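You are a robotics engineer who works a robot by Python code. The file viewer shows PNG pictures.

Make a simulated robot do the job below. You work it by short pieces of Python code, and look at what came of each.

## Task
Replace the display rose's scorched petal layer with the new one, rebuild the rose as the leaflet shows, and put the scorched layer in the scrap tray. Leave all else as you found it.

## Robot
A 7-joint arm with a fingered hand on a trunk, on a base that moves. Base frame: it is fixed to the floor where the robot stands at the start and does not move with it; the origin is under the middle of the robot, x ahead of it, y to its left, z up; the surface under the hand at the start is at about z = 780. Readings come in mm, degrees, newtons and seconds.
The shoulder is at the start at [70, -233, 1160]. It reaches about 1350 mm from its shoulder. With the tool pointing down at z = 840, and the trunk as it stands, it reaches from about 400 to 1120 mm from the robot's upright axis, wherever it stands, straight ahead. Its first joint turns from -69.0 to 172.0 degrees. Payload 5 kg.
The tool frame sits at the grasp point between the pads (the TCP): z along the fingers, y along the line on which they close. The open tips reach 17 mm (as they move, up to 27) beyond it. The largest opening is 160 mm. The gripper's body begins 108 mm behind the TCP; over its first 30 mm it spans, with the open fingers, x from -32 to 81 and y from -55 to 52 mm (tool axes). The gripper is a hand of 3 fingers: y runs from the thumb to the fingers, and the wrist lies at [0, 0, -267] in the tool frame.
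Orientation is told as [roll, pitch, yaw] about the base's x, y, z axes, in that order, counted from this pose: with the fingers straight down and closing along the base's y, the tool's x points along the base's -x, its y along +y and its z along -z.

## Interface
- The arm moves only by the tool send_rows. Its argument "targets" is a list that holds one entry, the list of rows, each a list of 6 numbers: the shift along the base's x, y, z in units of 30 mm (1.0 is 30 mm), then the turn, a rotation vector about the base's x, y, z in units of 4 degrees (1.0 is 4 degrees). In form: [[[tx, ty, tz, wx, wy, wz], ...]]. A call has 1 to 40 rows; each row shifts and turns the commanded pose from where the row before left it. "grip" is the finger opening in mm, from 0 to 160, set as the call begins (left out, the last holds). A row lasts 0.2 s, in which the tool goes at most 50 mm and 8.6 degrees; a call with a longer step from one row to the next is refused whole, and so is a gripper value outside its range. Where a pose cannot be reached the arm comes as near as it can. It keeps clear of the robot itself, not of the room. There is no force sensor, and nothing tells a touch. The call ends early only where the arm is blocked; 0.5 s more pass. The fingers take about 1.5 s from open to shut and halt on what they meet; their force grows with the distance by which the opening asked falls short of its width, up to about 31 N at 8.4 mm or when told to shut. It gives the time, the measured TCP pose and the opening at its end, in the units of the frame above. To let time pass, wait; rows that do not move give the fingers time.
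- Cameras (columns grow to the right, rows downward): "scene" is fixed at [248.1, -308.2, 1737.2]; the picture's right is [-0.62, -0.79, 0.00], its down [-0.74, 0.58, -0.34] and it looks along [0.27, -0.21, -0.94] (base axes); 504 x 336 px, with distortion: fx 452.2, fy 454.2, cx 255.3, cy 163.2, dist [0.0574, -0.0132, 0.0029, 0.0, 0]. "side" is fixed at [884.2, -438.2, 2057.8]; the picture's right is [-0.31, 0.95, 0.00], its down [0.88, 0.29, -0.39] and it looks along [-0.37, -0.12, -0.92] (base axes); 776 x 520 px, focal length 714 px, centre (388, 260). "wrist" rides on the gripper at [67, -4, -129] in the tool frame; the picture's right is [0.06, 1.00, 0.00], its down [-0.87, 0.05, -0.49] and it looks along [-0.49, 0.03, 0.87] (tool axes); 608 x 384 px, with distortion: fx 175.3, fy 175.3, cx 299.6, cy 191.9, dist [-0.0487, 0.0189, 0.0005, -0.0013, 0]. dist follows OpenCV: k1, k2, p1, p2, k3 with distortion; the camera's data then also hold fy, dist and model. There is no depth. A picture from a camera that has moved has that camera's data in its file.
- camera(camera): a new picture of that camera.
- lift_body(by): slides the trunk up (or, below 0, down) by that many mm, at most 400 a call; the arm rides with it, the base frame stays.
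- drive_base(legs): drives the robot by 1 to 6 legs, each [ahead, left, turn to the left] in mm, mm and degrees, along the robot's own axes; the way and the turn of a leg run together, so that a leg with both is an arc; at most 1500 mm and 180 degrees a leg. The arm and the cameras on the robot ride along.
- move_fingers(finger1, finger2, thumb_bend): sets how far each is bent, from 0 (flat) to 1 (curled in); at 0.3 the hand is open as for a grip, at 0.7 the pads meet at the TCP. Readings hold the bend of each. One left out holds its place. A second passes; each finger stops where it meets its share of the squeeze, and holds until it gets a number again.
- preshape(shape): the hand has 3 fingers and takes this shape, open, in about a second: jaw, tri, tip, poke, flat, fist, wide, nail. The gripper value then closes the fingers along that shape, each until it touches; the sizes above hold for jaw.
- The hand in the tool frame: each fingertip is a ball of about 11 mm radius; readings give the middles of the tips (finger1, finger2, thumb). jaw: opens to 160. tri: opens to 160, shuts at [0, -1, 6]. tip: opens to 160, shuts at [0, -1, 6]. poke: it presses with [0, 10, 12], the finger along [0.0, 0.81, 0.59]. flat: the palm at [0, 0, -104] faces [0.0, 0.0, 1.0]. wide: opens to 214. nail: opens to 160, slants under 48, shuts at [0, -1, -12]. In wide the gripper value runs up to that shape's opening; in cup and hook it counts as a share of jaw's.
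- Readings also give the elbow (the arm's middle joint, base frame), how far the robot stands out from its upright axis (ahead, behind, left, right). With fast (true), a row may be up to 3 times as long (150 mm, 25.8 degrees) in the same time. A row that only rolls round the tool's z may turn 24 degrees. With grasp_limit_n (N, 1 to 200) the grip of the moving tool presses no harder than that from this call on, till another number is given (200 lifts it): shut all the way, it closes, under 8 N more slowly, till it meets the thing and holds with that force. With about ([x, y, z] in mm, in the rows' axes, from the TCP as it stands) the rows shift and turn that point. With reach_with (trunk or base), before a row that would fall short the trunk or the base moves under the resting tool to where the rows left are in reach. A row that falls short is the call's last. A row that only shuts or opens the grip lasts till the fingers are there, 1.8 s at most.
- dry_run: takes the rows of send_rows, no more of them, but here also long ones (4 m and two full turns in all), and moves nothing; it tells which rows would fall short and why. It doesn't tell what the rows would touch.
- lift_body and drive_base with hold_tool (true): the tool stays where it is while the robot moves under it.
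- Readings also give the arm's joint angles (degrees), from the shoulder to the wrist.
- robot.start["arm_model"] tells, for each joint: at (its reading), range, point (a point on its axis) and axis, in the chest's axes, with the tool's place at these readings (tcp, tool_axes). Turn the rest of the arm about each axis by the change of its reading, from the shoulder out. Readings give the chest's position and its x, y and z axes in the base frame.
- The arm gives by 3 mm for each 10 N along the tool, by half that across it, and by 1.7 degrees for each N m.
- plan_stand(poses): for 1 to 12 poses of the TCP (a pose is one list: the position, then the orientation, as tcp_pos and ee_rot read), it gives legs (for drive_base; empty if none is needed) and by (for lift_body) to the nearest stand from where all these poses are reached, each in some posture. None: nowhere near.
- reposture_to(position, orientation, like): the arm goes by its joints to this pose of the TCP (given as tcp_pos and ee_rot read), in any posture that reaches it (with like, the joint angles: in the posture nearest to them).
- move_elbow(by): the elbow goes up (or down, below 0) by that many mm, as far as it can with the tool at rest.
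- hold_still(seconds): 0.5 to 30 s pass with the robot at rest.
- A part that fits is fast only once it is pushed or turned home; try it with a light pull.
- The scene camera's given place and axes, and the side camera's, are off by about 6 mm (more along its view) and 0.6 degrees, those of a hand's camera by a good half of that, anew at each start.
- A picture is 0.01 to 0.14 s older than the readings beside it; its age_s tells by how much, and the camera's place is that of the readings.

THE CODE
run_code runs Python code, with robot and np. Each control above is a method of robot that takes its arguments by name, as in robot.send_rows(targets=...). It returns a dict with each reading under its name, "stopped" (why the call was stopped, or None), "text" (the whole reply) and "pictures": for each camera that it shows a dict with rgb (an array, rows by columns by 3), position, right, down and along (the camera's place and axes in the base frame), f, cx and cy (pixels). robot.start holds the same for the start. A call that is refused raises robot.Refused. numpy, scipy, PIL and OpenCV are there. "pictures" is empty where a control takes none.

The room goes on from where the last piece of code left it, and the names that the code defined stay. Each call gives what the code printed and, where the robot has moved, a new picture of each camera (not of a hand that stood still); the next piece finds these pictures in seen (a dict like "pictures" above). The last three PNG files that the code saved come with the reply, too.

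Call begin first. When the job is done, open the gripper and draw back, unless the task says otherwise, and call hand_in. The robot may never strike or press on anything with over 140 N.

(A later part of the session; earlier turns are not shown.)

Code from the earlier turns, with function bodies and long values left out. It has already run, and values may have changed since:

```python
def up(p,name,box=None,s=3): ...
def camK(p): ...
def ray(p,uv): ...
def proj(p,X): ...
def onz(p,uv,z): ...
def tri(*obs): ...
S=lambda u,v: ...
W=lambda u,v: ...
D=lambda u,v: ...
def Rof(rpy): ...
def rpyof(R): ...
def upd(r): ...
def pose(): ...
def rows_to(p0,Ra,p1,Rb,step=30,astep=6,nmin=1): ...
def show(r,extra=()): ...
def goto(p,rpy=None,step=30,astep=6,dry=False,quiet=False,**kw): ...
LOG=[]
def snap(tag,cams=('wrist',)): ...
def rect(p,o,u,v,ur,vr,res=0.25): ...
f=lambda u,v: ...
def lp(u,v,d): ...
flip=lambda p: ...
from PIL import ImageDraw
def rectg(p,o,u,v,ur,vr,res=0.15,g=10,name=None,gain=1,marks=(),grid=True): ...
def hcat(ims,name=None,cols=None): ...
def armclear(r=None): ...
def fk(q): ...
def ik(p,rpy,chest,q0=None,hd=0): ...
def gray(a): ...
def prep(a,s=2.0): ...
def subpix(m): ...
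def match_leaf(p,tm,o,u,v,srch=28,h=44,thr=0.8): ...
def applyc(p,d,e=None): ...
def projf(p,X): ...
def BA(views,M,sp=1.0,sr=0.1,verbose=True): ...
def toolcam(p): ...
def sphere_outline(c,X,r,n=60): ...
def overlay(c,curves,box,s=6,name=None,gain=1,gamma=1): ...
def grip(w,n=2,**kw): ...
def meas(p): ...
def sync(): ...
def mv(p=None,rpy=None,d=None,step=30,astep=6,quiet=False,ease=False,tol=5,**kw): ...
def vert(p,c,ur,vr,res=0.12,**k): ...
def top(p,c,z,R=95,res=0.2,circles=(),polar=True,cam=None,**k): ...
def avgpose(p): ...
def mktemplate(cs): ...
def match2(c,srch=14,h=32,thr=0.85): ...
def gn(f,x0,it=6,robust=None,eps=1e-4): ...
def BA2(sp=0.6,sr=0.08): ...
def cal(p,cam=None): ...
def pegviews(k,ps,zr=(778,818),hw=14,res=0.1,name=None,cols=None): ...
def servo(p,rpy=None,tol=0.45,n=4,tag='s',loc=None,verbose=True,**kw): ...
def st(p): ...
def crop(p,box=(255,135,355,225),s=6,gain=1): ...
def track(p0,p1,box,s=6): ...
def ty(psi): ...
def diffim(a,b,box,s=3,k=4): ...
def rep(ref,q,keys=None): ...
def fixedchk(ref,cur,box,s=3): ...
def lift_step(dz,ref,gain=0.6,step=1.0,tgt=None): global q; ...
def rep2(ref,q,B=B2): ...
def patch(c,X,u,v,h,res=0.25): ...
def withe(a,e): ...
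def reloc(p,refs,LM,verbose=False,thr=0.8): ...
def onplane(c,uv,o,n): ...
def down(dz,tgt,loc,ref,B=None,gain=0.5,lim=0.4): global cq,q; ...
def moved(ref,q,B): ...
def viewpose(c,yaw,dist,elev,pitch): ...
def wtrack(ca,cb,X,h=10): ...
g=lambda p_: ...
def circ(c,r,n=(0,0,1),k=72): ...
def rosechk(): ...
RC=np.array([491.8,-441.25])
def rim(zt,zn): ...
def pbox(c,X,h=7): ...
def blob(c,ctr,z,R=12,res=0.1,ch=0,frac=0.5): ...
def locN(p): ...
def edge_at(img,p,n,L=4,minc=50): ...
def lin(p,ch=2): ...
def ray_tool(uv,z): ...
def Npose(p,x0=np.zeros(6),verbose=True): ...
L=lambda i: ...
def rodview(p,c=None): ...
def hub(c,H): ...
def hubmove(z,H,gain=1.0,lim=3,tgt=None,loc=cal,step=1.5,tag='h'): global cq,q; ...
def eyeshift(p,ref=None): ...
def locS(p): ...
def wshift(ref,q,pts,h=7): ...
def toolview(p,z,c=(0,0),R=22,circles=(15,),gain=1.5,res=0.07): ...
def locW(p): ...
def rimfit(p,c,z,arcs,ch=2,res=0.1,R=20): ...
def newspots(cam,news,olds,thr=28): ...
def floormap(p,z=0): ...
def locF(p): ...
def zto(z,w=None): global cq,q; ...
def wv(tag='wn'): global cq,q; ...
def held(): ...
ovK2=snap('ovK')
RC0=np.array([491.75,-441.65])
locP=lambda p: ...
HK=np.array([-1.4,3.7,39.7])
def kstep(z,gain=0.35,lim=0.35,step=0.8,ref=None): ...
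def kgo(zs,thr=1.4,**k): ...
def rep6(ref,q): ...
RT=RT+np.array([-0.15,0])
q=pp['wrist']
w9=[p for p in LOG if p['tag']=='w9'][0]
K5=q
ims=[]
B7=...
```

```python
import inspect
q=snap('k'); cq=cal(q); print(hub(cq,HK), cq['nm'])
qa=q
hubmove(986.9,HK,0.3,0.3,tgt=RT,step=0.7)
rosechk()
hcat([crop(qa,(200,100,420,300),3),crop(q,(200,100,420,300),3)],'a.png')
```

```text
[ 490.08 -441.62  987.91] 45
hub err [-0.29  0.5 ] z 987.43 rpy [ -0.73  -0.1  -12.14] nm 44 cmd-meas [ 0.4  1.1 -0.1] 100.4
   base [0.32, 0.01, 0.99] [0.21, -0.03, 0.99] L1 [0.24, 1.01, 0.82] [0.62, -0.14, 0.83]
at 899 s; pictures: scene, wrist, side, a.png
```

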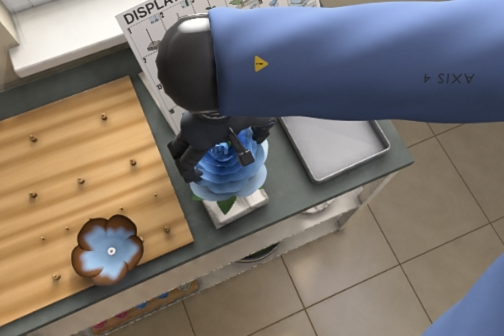

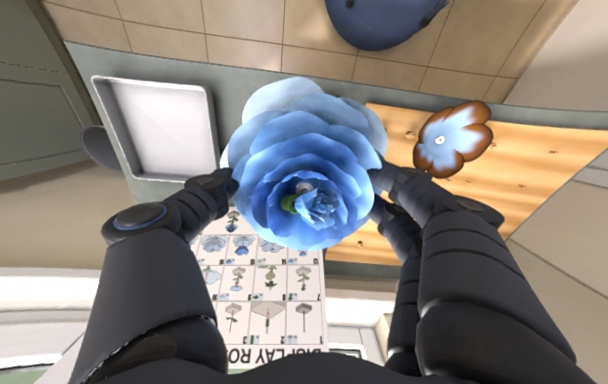

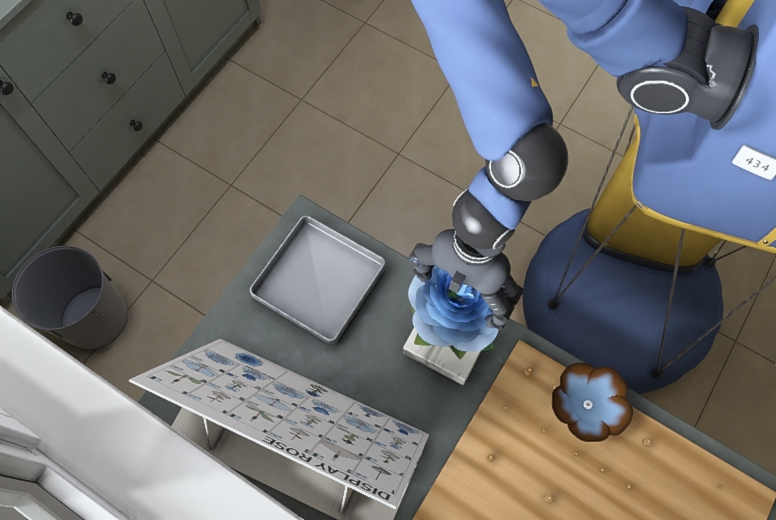

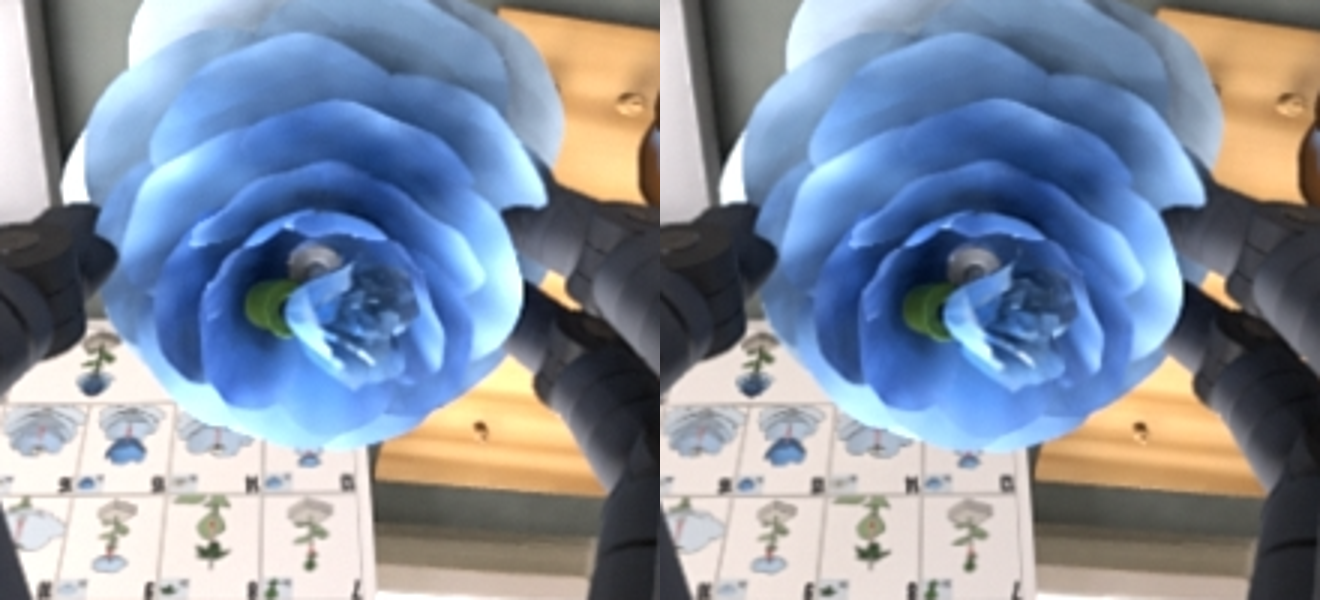

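```python
ims=[]
for w in (104,108,113,120,140):
    r=grip(w,3); p=snap('rel'); print(w,r['opening'],r['tcp_pos']); ims.append(crop(p,(200,70,420,290),2))
rosechk()
hcat([crop(q,(200,70,420,290),2)]+ims,'a.png',3)
```

```text
104 102.8 [487.8, -444.3, 1027.1]
108 107.8 [486.5, -444.4, 1026.9]
113 111.2 [486.5, -444.5, 1026.9]
120 118.8 [486.5, -444.5, 1026.9]
140 139.3 [486.5, -444.5, 1026.9]
   base [0.24, 0.03, 0.99] [0.21, -0.01, 0.99] L1 [0.24, 0.97, 0.84] [0.65, -0.1, 0.83]
at 904 s; pictures: scene, wrist, side, a.png
```

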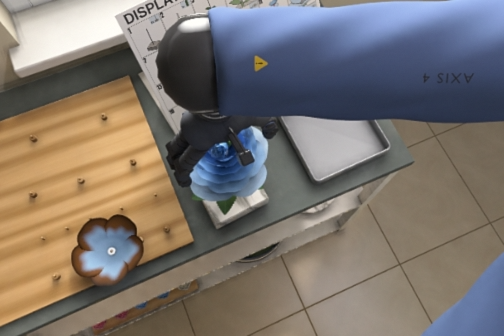

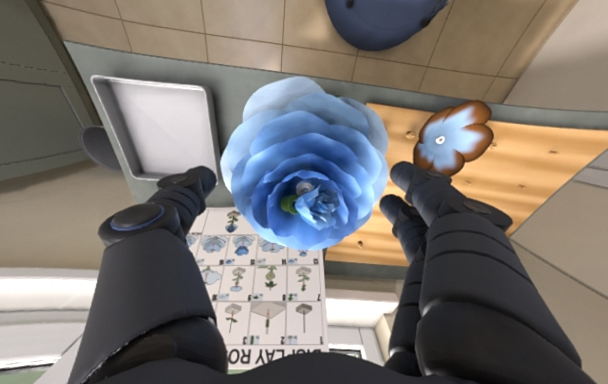

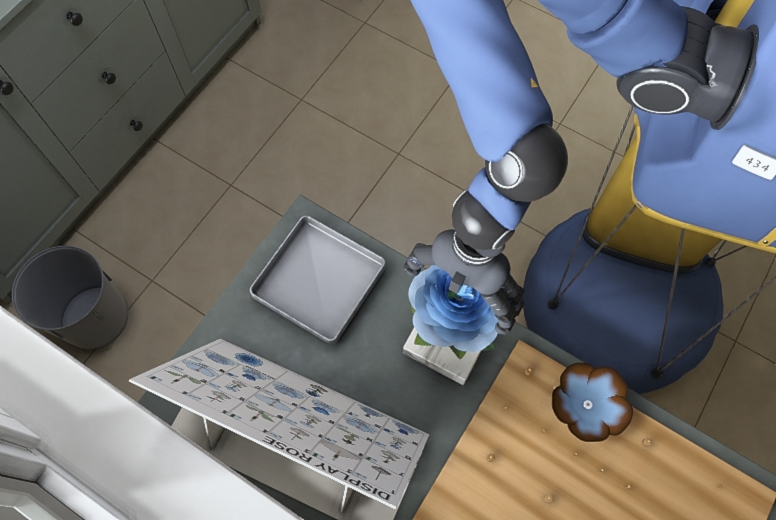

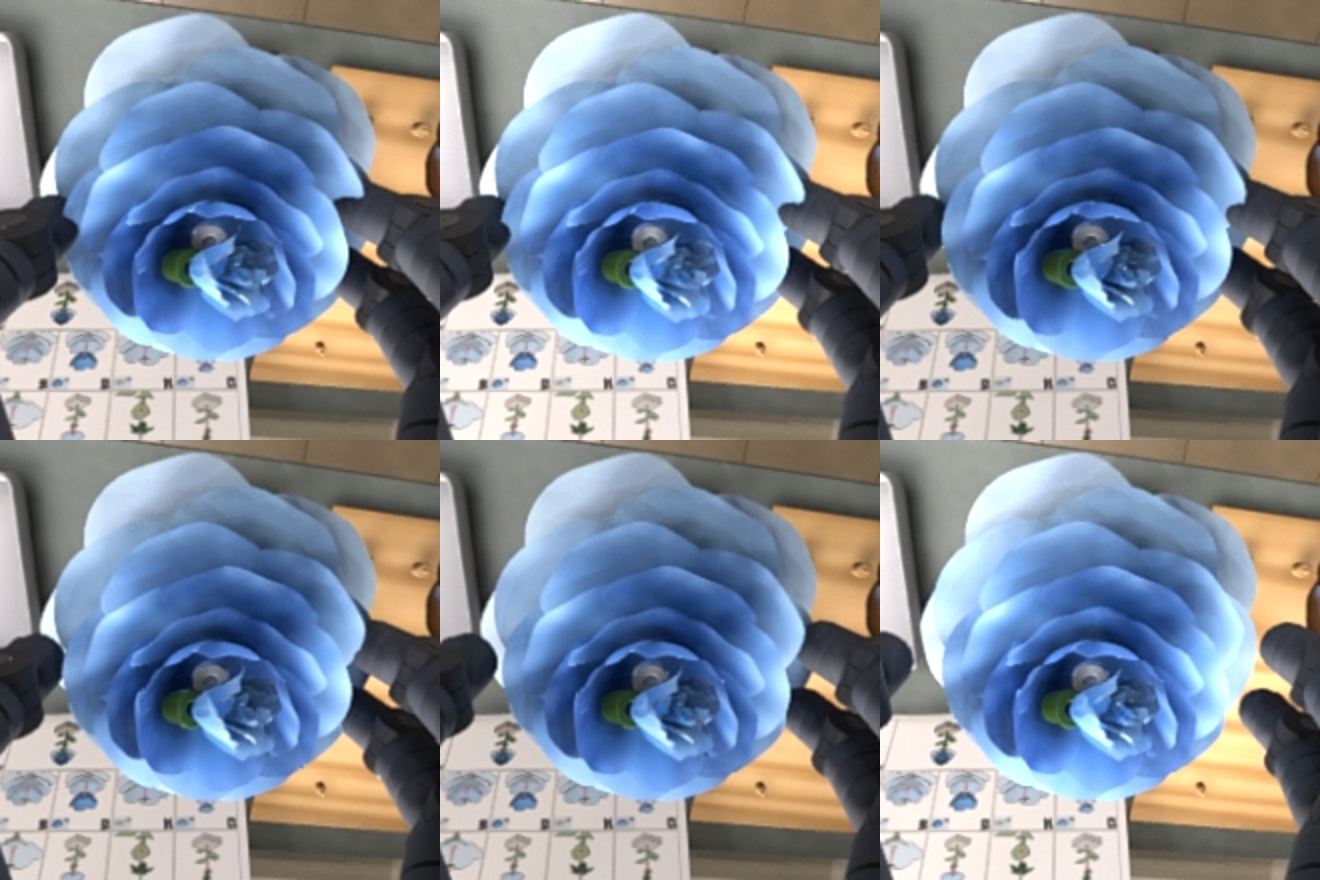

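```python
print(LOG[12]['tcp'],LOG[12]['rot'],LOG[98]['tcp'],LOG[98]['rot'],ovK2['tcp'],ovK2['rot'])
grip(160,3)
mv(d=[0,0,90],step=15)
mv(LOG[98]['tcp']+[0,0,30],rpy=[0,0,0]) if LOG[98]['tcp'][2]>1070 else None
p=snap('ov'); st(p)
```

```text
[ 550.1 -441.4 1107.9] [0.  0.1 0. ] [ 548.6 -444.4 1106.8] [0.3 0.2 0.1] [ 772.  -198.5  914.1] [ 0.2  0.  -0.3]
t 906.9 cmd [ 488.   -442.97 1117.1 ] err [ 0.3  -3.23  1.3 ] [0.41 0.08 0.  ] open 159.4 J [0.6, 131.7, 16.9, 129.8, -71.5, 40.4, 64.8]
t 907.8 cmd [ 548.6 -444.4 1136.8] err [-0.3 -0.8  0.1] [ 0.1  0.2 -0.3] open 159.4 J [-5.4, 135.8, 18.3, 121.8, -69.0, 42.4, 50.2]
[ 549.24 -445.06 1136.32] [ 0.15  0.19 -0.34] nm 72 open 159.4 [[14.3, 90.0, 6.3], [-15.2, 90.9, 5.6], [0.3, -92.3, 4.8]] [0.3, 0.3, 0.3]
at 908 s; pictures: scene, wrist, side
```

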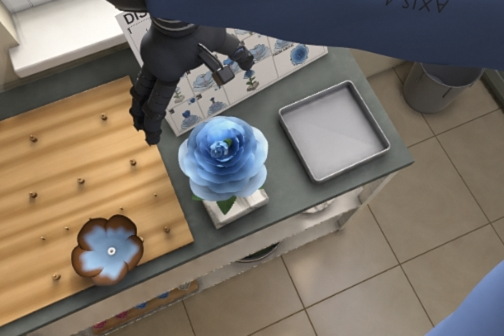

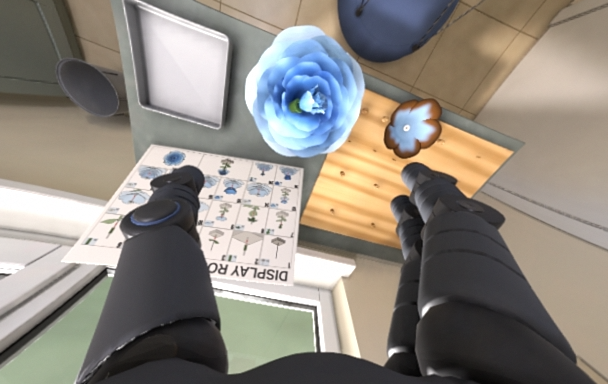

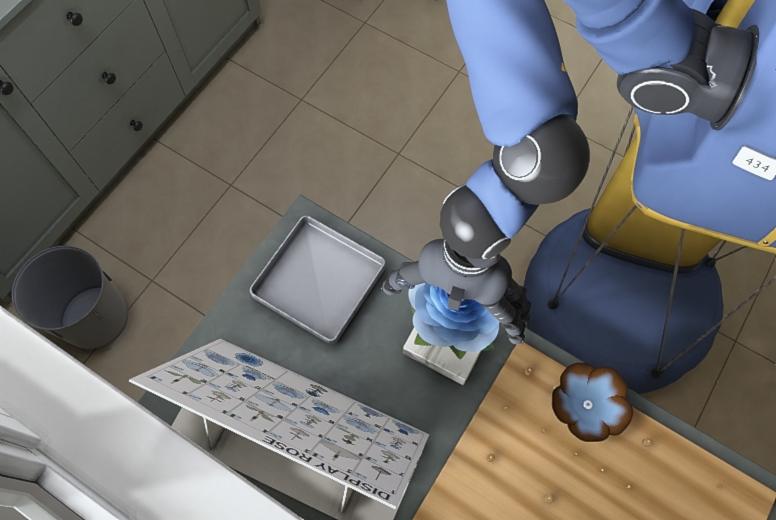

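```python
mv([548.6,-444.4,1106.8],rpy=[0,0,0],step=15)
ovA=snap('ov'); st(ovA)
hcat([top(LOG[98],RC,1050,R=62,res=0.18),top(ovA,RC,1050,R=62,res=0.18),top(LOG[12],RC,1020,R=95,res=0.276),top(ovA,RC,1020,R=95,res=0.276)],'a.png',2)
```

```text
t 908.7 cmd [ 548.6 -444.4 1106.8] err [ 1.7 -0.1 -0.1] [0.2 0.2 0.2] open 159.4 J [-6.9, 134.3, 18.0, 123.7, -67.4, 39.4, 51.7]
[ 549.51 -444.65 1106.91] [0.18 0.13 0.1 ] nm 78 open 159.4 [[14.3, 90.0, 6.3], [-15.2, 90.9, 5.6], [0.3, -92.3, 4.8]] [0.3, 0.3, 0.3]
at 909 s; pictures: scene, wrist, side, a.png
```

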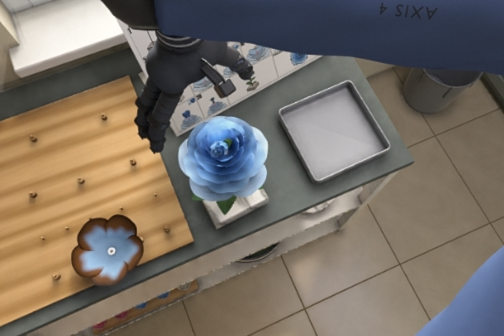

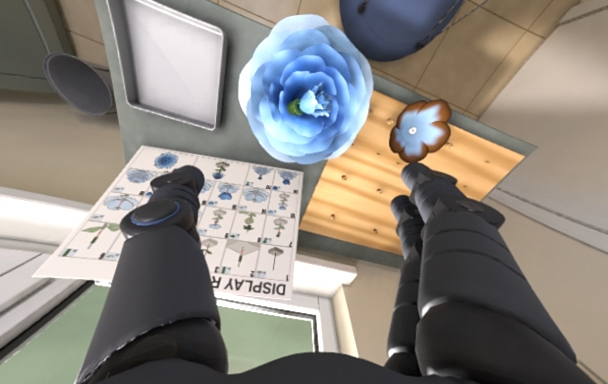

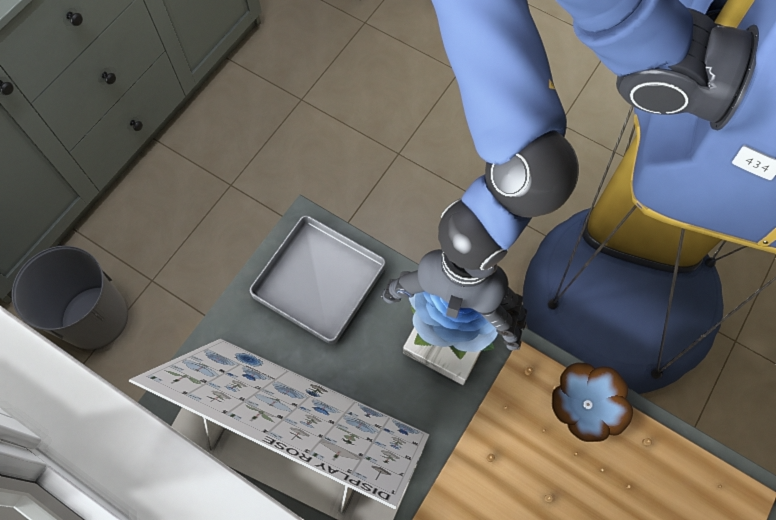

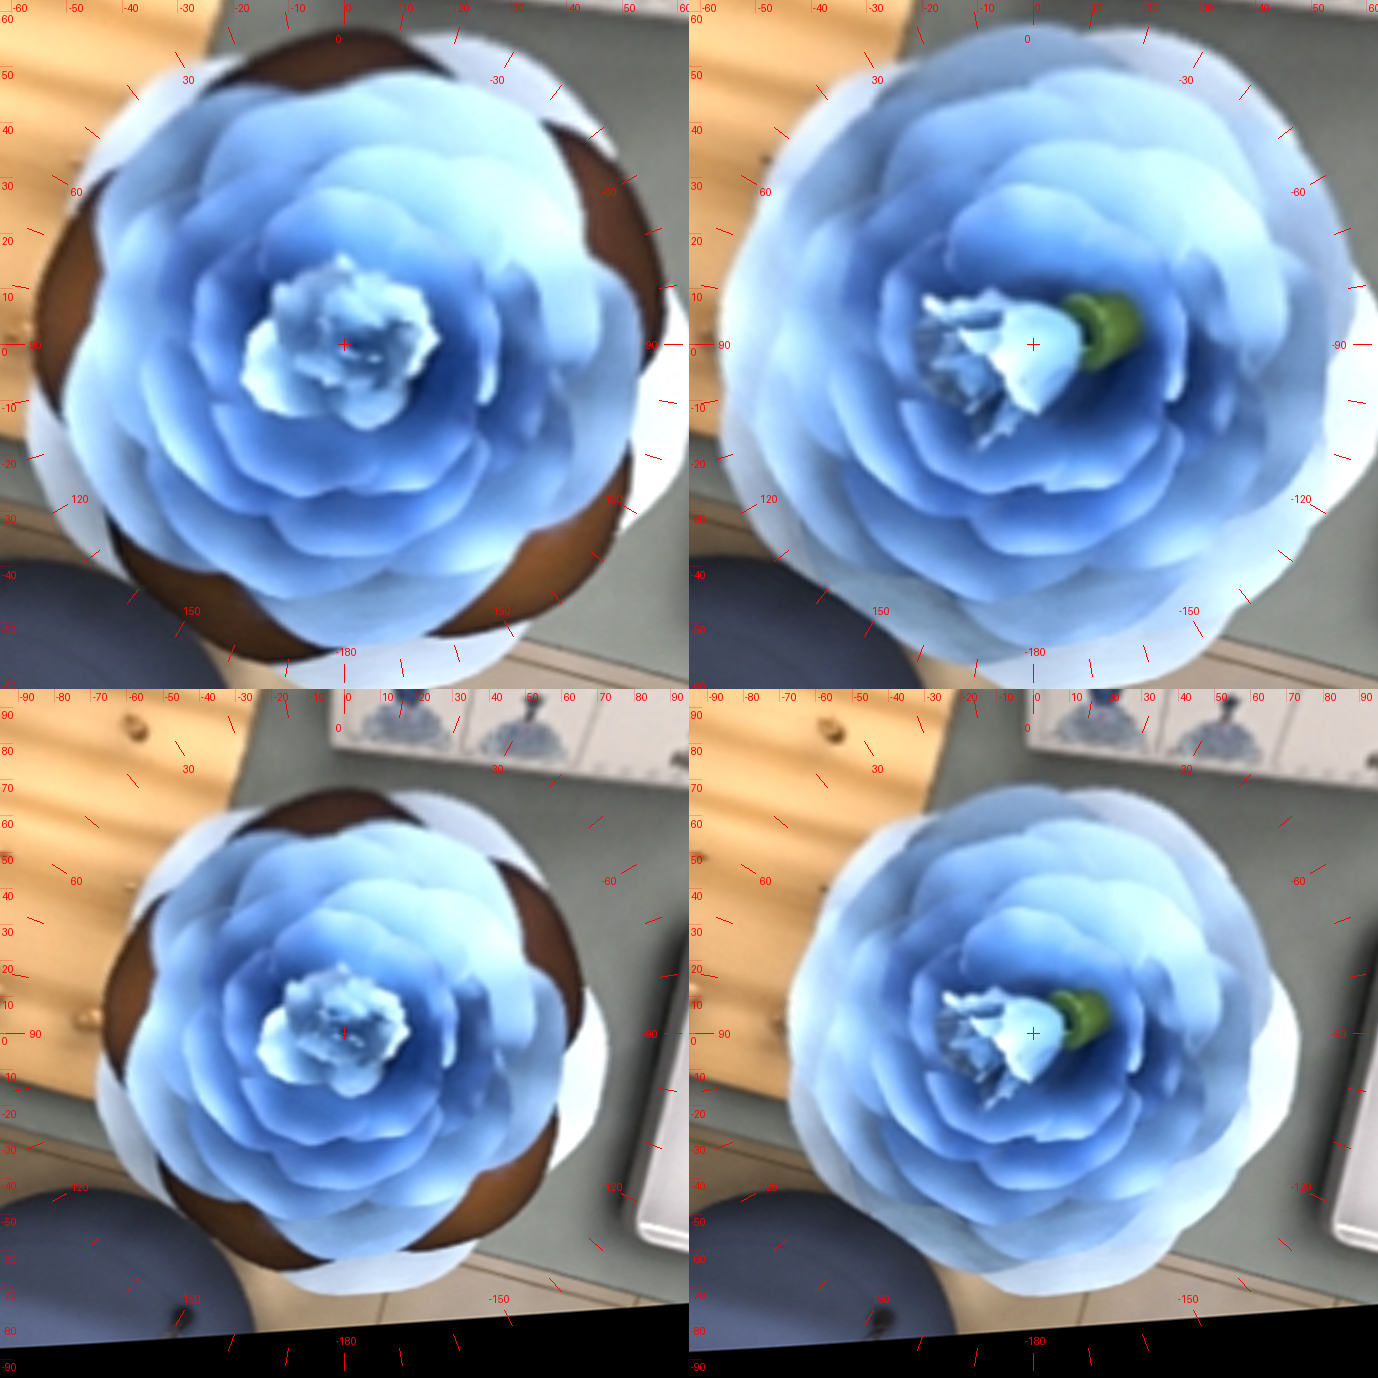

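```python
v,_=vert(w9,RC0,(-70,70),(975,1085),res=0.12); v.save('a.png')
ims=[]
for i in (82,83,84,85,86,87,88,91,92,93,94,97):
    im=crop(LOG[i],(235,130,375,250),3,1.2); ImageDraw.Draw(im).text((3,3),f"{i} z{LOG[i]['tcp'][2]} {LOG[i]['tips']}",fill=(255,255,0)); ims.append(im)
hcat(ims,'b.png',3)
```

```text
at 909 s; pictures: a.png, b.png
```

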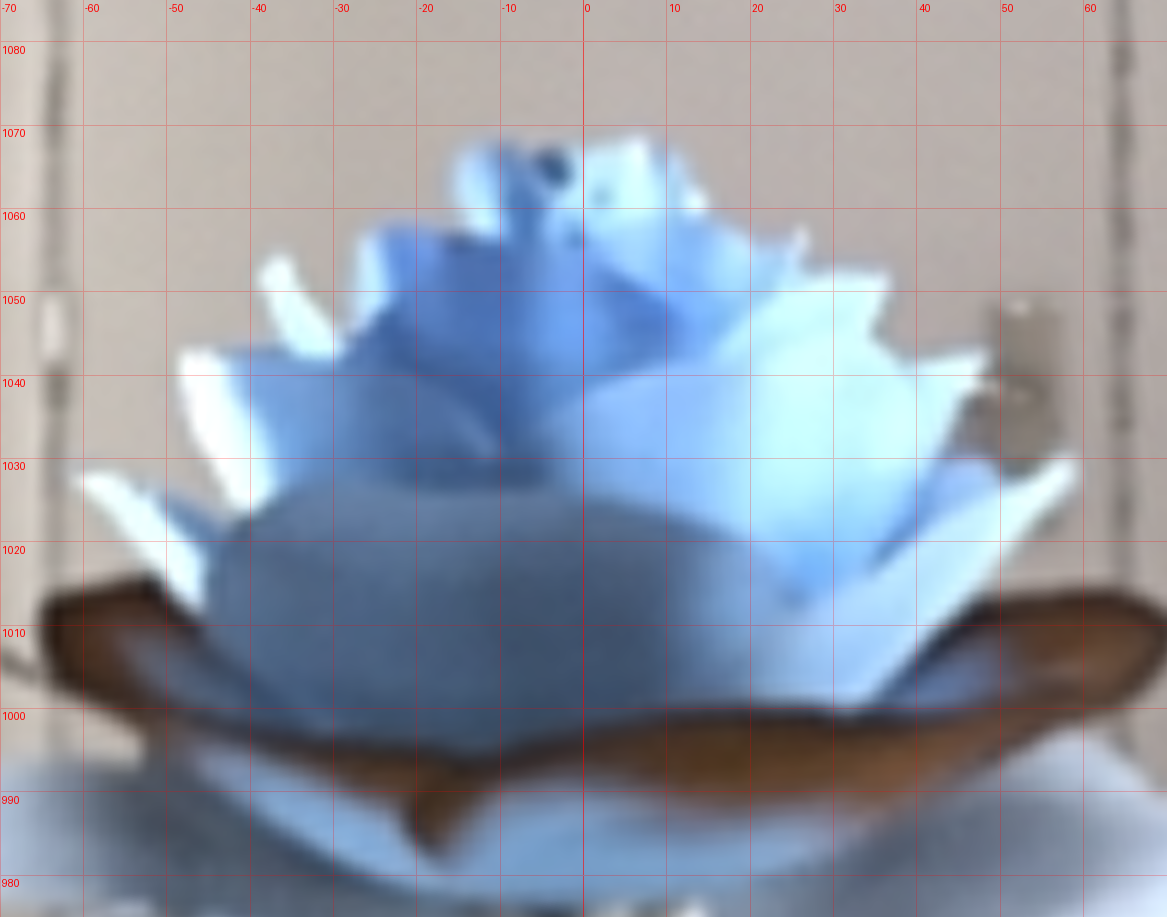

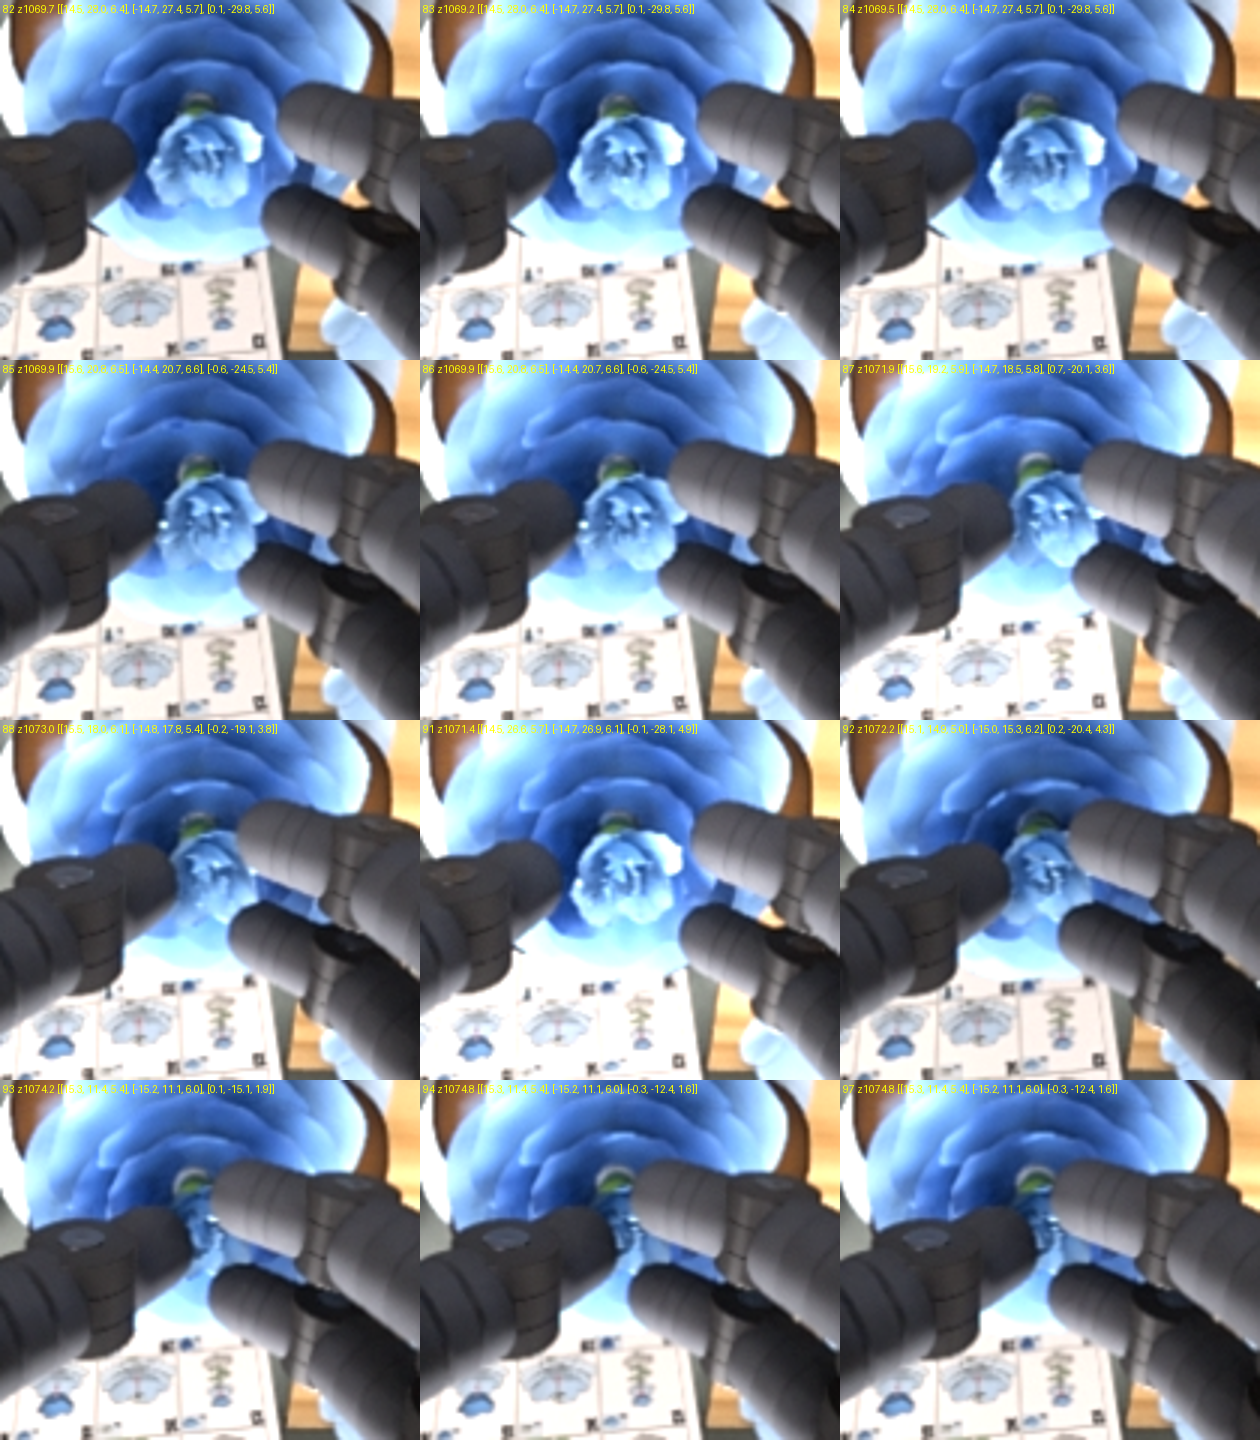

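```python
OB={}
mv([520,-442,1125],rpy=[0,-10,0],quiet=True)
for k,i in (('o0',49),('o57',51),('o92',52),('o127',53)):
    mv(LOG[i]['tcp'].round(),rpy=[0,-28,round(LOG[i]['rot'][2])],quiet=True,ease=True); OB[k]=snap(k); st(OB[k])
ims=[]
for k in OB:
    c=cal(OB[k]); uv=projf(c,np.array([RC[0],RC[1],1048.])); b=(int(uv[0]-45),int(uv[1]-45),int(uv[0]+45),int(uv[1]+45)); OB[k]['box']=b
    ims.append(crop(OB[k],b,7))
hcat(ims,'a.png',2)
```

```text
[ 493.71 -442.55 1111.81] [  0.14 -27.72  -0.02] nm 89 open 159.4 [[14.3, 90.0, 6.3], [-15.2, 90.9, 5.6], [0.3, -92.3, 4.8]] [0.3, 0.3, 0.3]
[ 496.78 -438.03 1112.63] [  0.11 -28.21  56.74] nm 53 open 159.4 [[14.3, 90.0, 6.3], [-15.2, 90.9, 5.6], [0.3, -92.3, 4.8]] [0.3, 0.3, 0.3]
[ 493.93 -434.9  1112.52] [  0.44 -28.02  91.61] nm 0 open 159.4 [[14.3, 90.0, 6.3], [-15.2, 90.9, 5.6], [0.3, -92.3, 4.8]] [0.3, 0.3, 0.3]
[ 491.12 -433.71 1112.22] [  0.17 -28.32 126.94] nm 0 open 159.4 [[14.3, 90.0, 6.3], [-15.2, 90.9, 5.6], [0.3, -92.3, 4.8]] [0.3, 0.3, 0.3]
at 921 s; pictures: scene, wrist, side, a.png
```

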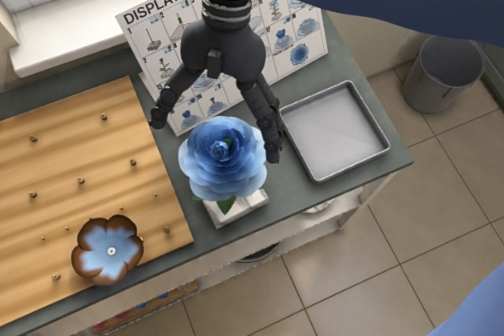

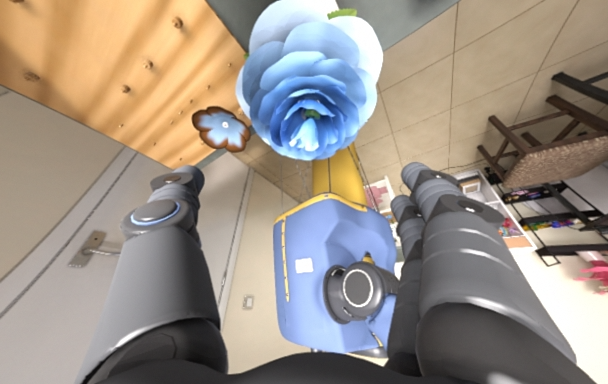

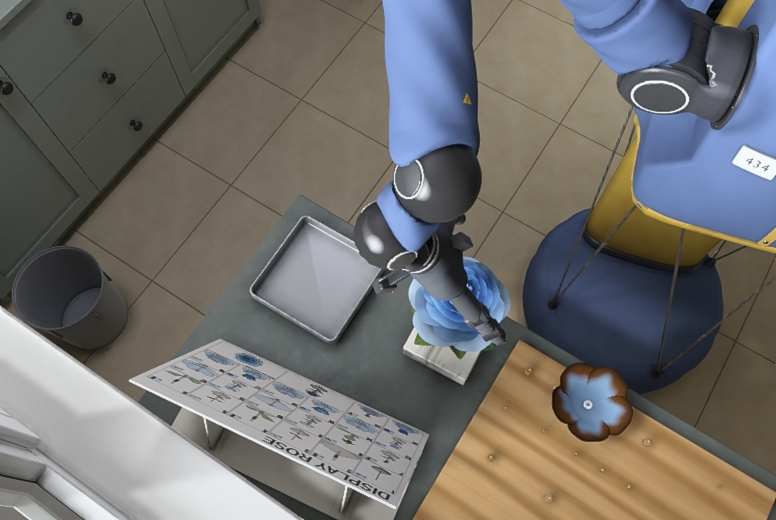

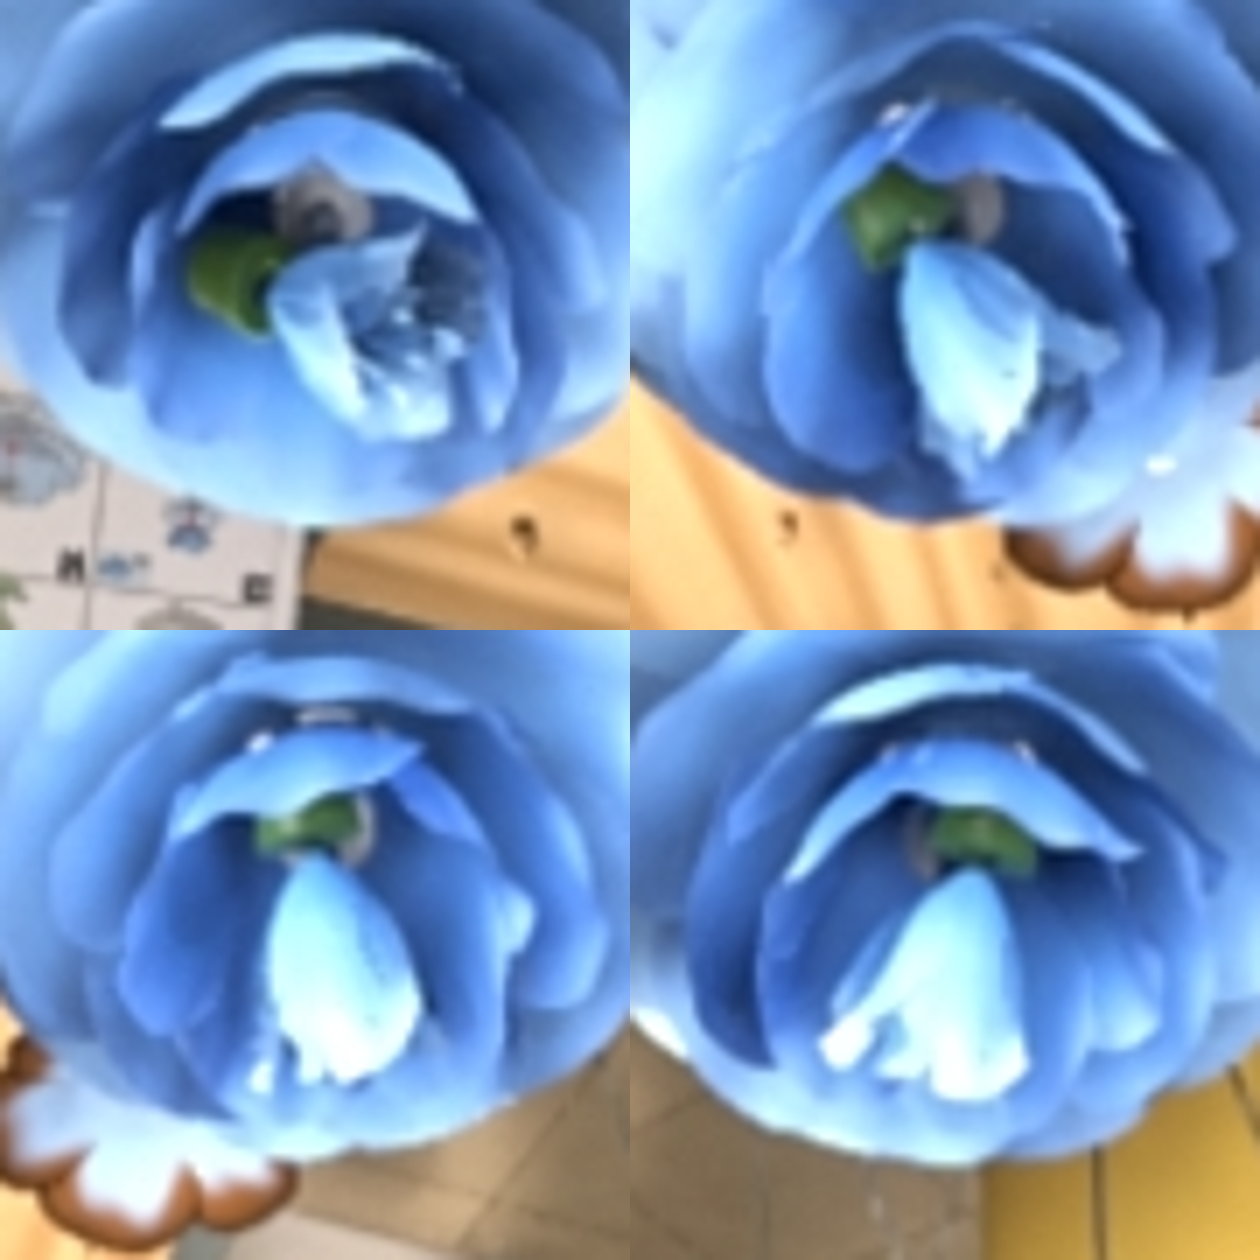

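```python
mv([490,-500,1135],rpy=[0,-28,88],quiet=True,ease=True)
mv([490,-572,1080],rpy=[0,-35,88],quiet=True,ease=True)
mv([490,-560,1000],rpy=[0,-45,88],quiet=True,ease=True)
s9=snap('s9'); st(s9); print(cal(w9)['T'],cal(s9)['position'])
a,_=vert(w9,RC0,(-80,80),(950,1085),res=0.22); b,_=vert(s9,RC0,(-80,80),(950,1085),res=0.22)
hcat([a,b],'a.png')
```

```text
[ 491.73 -559.49  999.44] [  0.28 -45.06  88.04] nm 32 open 159.4 [[14.3, 90.0, 6.3], [-15.2, 90.9, 5.6], [0.3, -92.3, 4.8]] [0.3, 0.3, 0.3]
[ 491.19 -557.72 1000.29] [ 493.9  -691.33 1039.84]
at 927 s; pictures: scene, wrist, side, a.png
```

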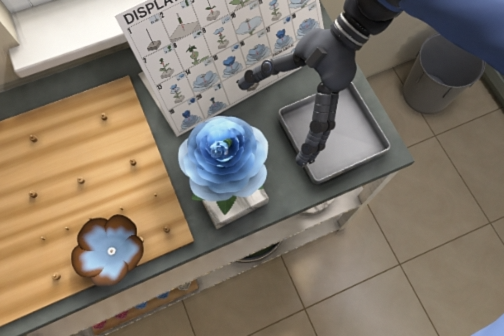

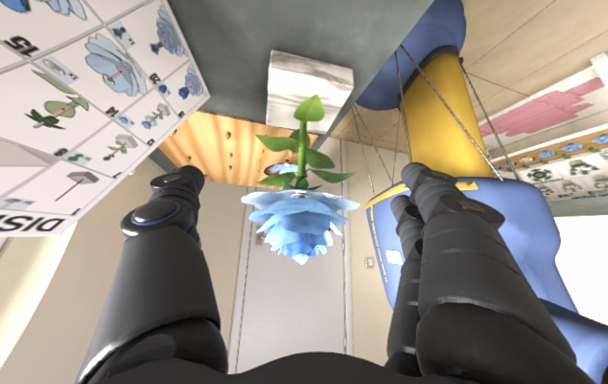

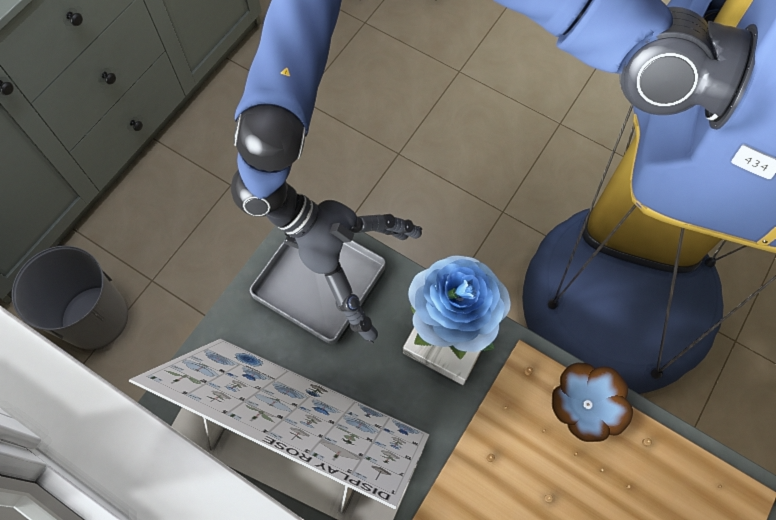

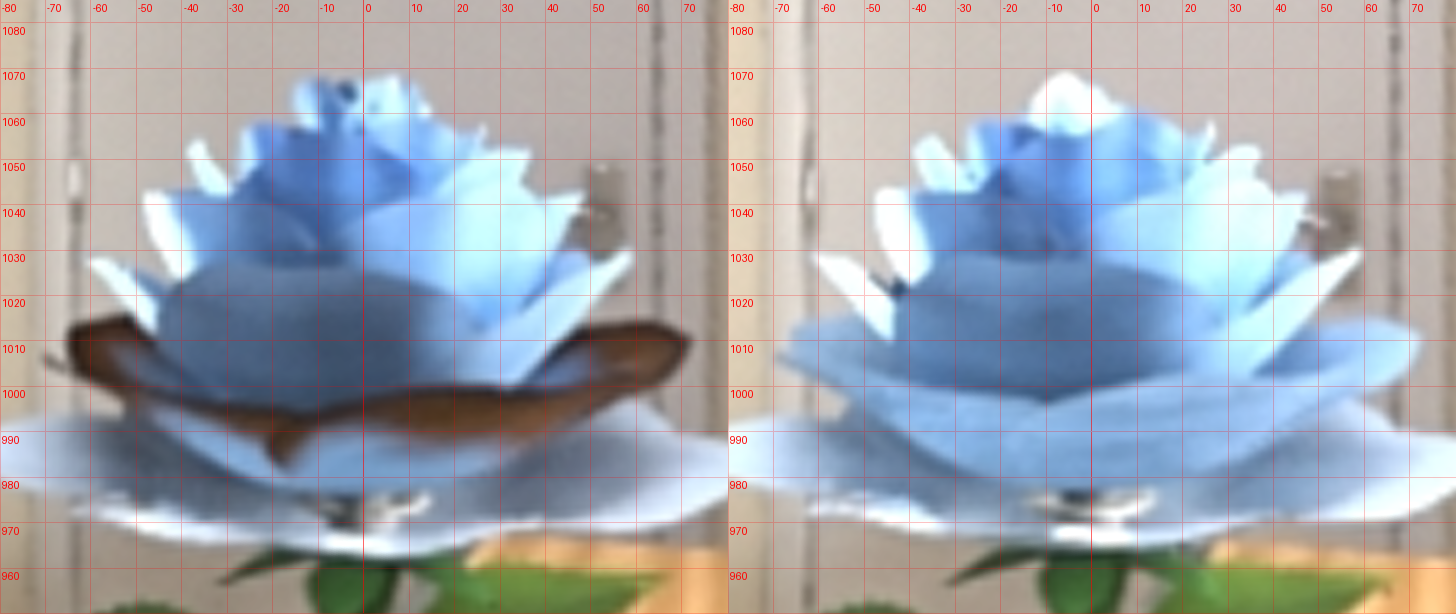

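```python
def greenc(p,X,R=22):
    c=cal(p); uv=projf(c,np.array(X,float)); a=p['rgb'].astype(float)
    yy,xx=np.mgrid[:a.shape[0],:a.shape[1]]; m=((xx-uv[0])**2+(yy-uv[1])**2<R*R)&(a[...,1]>a[...,2]+8)&(a[...,1]>a[...,0]+8)
    return np.array([xx[m].mean(),yy[m].mean()]),m.sum()
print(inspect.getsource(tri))
obs=[(cal(p),greenc(p,[494,-452,1035])[0]) for p in (ovA,OB['o0'],q,OB['o57'])]
print([o[1] for o in obs]); print(tri(obs[:3])); print(tri(obs))
def budm(F,A,prof=((0,5),(6,5),(6,7),(8,7),(12,5),(24,10.5),(36,10.5))):
    A=np.array(A,float);A/=np.linalg.norm(A); u=np.cross(A,[1,0,0.01]);u/=np.linalg.norm(u);v=np.cross(A,u); t=np.linspace(0,2*np.pi,33)[:,None]
    return [np.array(F)+A*h+r*(u*np.cos(t)+v*np.sin(t)) for h,r in prof]+[np.array([F,np.array(F)+A*42])]
```

```text
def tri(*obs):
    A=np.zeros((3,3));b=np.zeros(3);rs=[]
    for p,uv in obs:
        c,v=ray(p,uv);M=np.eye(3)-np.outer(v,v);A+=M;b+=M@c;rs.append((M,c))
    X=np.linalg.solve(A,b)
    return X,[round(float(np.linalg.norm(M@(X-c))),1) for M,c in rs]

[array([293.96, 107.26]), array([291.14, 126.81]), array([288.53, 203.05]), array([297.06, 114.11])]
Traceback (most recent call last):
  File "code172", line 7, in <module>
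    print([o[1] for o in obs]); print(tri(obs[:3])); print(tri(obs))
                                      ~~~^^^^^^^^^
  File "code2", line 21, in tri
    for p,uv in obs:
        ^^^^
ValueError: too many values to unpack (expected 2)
at 927 s; pictures: none, as the robot has not moved
```

```python
print(tri(*obs[:3])); print(tri(*obs))
def budm(F,A,prof=((0,5),(6,7),(8,7),(24,10.5),(36,10.5),(42,13))):
    A=np.array(A,float);A/=np.linalg.norm(A); u=np.cross(A,[1,0,0.01]);u/=np.linalg.norm(u);v=np.cross(A,u); t=np.linspace(0,2*np.pi,33)[:,None]
    return [np.array(F)+A*h+r*(u*np.cos(t)+v*np.sin(t)) for h,r in prof]+[np.array([F,np.array(F)+A*42])]
G=tri(*obs[:3])[0]
def showb(F,A,views,s=6,R=42,name='a.png',cols=3,ctr=None,extra=(),**k):
    ims=[]
    for p in views:
        c=cal(p); uv=projf(c,np.array([RC[0],RC[1],1048.]) if ctr is None else np.array(ctr,float)); b=(int(uv[0]-R),int(uv[1]-R),int(uv[0]+R),int(uv[1]+R))
        ims.append(overlay(c,budm(F,A,**k)+list(extra),b,s))
    hcat(ims,name,cols)
A=np.array([-0.2,0.72,0.66]);A/=np.linalg.norm(A)
showb(G-4*A,A,[ovA,OB['o0'],OB['o57'],OB['o92'],OB['o127'],s9],s=5.5)
```

```text
(array([ 495.73, -454.82, 1033.48]), [0.2, 0.4, 0.5])
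(array([ 494.62, -454.32, 1035.98]), [1.1, 0.8, 0.7, 1.1])
at 927 s; pictures: a.png
```

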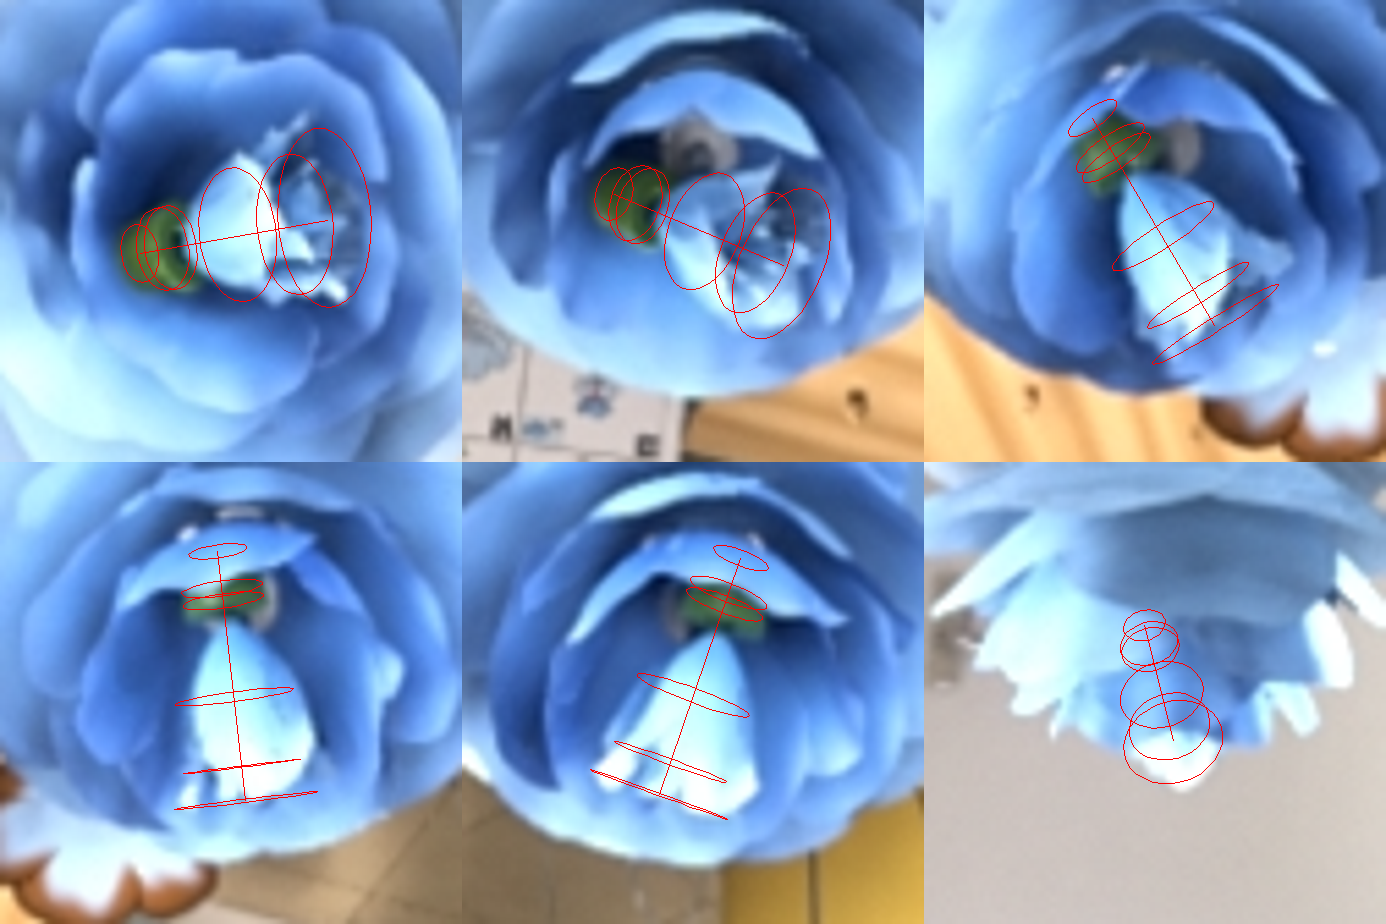

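```python
idx=[(i,l['cam'],l['tag'],l['tips'],l['tcp'].round(0).tolist()) for i,l in enumerate(LOG) if l.get('tips') and l['tips'][0][2]<-6 and l['cam']=='wrist']
last=None
for x in idx:
    if x[3]!=last: print(x)
    last=x[3]
print(len(idx))
print([ (i,l['cam'],l['tips']) for i,l in enumerate(LOG[30:49],30)])
```

```text
(422, 'wrist', 'fl', [[14.4, 30.6, -12.3], [-15.3, 30.9, -12.5], [-0.5, -32.5, -12.8]], [-716.0, -724.0, 65.0])
(434, 'wrist', 'wn', [[14.2, 13.9, -11.9], [-14.8, 13.9, -11.5], [-0.6, -21.1, -14.0]], [-722.0, -724.0, -1.0])
(435, 'wrist', 'wn', [[14.2, 13.9, -11.9], [-15.0, 12.4, -12.2], [-0.2, -20.5, -13.3]], [-720.0, -724.0, 13.0])
(447, 'wrist', 'sync', [[15.2, 12.8, -11.7], [-15.0, 12.4, -12.2], [-0.2, -20.5, -13.3]], [419.0, -568.0, 1150.0])
(464, 'wrist', 'o', [[14.7, 18.5, -12.3], [-14.9, 17.6, -11.9], [-0.2, -20.5, -13.3]], [492.0, -442.0, 1012.0])
(465, 'wrist', 'o', [[15.0, 20.7, -12.4], [-15.3, 21.4, -11.6], [-0.2, -22.2, -12.5]], [492.0, -440.0, 1012.0])
(466, 'wrist', 'o', [[15.0, 25.9, -12.4], [-15.0, 25.8, -12.2], [-0.2, -27.4, -12.8]], [492.0, -440.0, 1012.0])
46
[(30, 'side', [[15.1, 27.8, -12.3], [-14.7, 27.7, -11.5], [0.3, -29.5, -13.6]]), (31, 'side', [[14.7, 23.4, -11.8], [-14.7, 23.4, -11.8], [0.4, -24.7, -13.2]]), (32, 'side', [[14.5, 74.9, 7.0], [-16.3, 74.7, 6.5], [-0.3, -77.1, 4.8]]), (33, 'wrist', [[14.5, 74.9, 7.0], [-16.3, 74.7, 6.5], [-0.3, -77.1, 4.8]]), (34, 'side', [[15.0, 39.8, 6.4], [-15.7, 40.2, 7.2], [-0.6, -41.8, 5.3]]), (35, 'wrist', [[15.0, 39.8, 6.4], [-15.7, 40.2, 7.2], [-0.6, -41.8, 5.3]]), (36, 'side', [[15.7, 29.9, 6.7], [-15.1, 31.2, 5.5], [-0.3, -32.3, 5.0]]), (37, 'wrist', [[15.7, 29.9, 6.7], [-15.1, 31.2, 5.5], [-0.3, -32.3, 5.0]]), (38, 'side', [[14.9, 23.7, 6.3], [-14.7, 23.3, 6.1], [-0.7, -23.6, 5.0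]]), (39, 'wrist', [[14.9, 23.7, 6.3], [-14.7, 23.3, 6.1], [-0.7, -23.6, 5.0]]), (40, 'side', [[15.3, 73.8, 6.7], [-14.4, 74.1, 7.1], [0.1, -75.7, 6.2]]), (41, 'wrist', [[15.3, 73.8, 6.7], [-14.4, 74.1, 7.1], [0.1, -75.7, 6.2]]), (42, 'side', [[14.3, 39.5, 6.1], [-15.5, 41.5, 5.5], [0.3, -42.0, 4.8]]), (43, 'wrist', [[14.3, 39.5, 6.1], [-15.5, 41.5, 5.5], [0.3, -42.0, 4.8]]), (44, 'side', [[14.9, 31.5, 5.3], [-15.0, 30.2, 6.2], [-0.6, -32.3, 5.5]]), (45, 'wrist', [[14.9, 31.5, 5.3], [-15.0, 30.2, 6.2], [-0.6, -32.3, 5.5]]), (46, 'side', [[14.8, 21.0, 5.7], [-14.9, 20.9, 5.3], [-0.7, -21.1, 4.0]]), (47, 'wrist', [[14.8, 21.0, 5.7], [-14.9, 20.9, 5.3], [-0.7, -21.1, 4.0]]), (48, 'wrist', [[14.8, 90.7, 7.3], [-14.9, 90.0, 7.1], [-0.1, -92.4, 4.9]])]
at 927 s; pictures: none, as the robot has not moved
```

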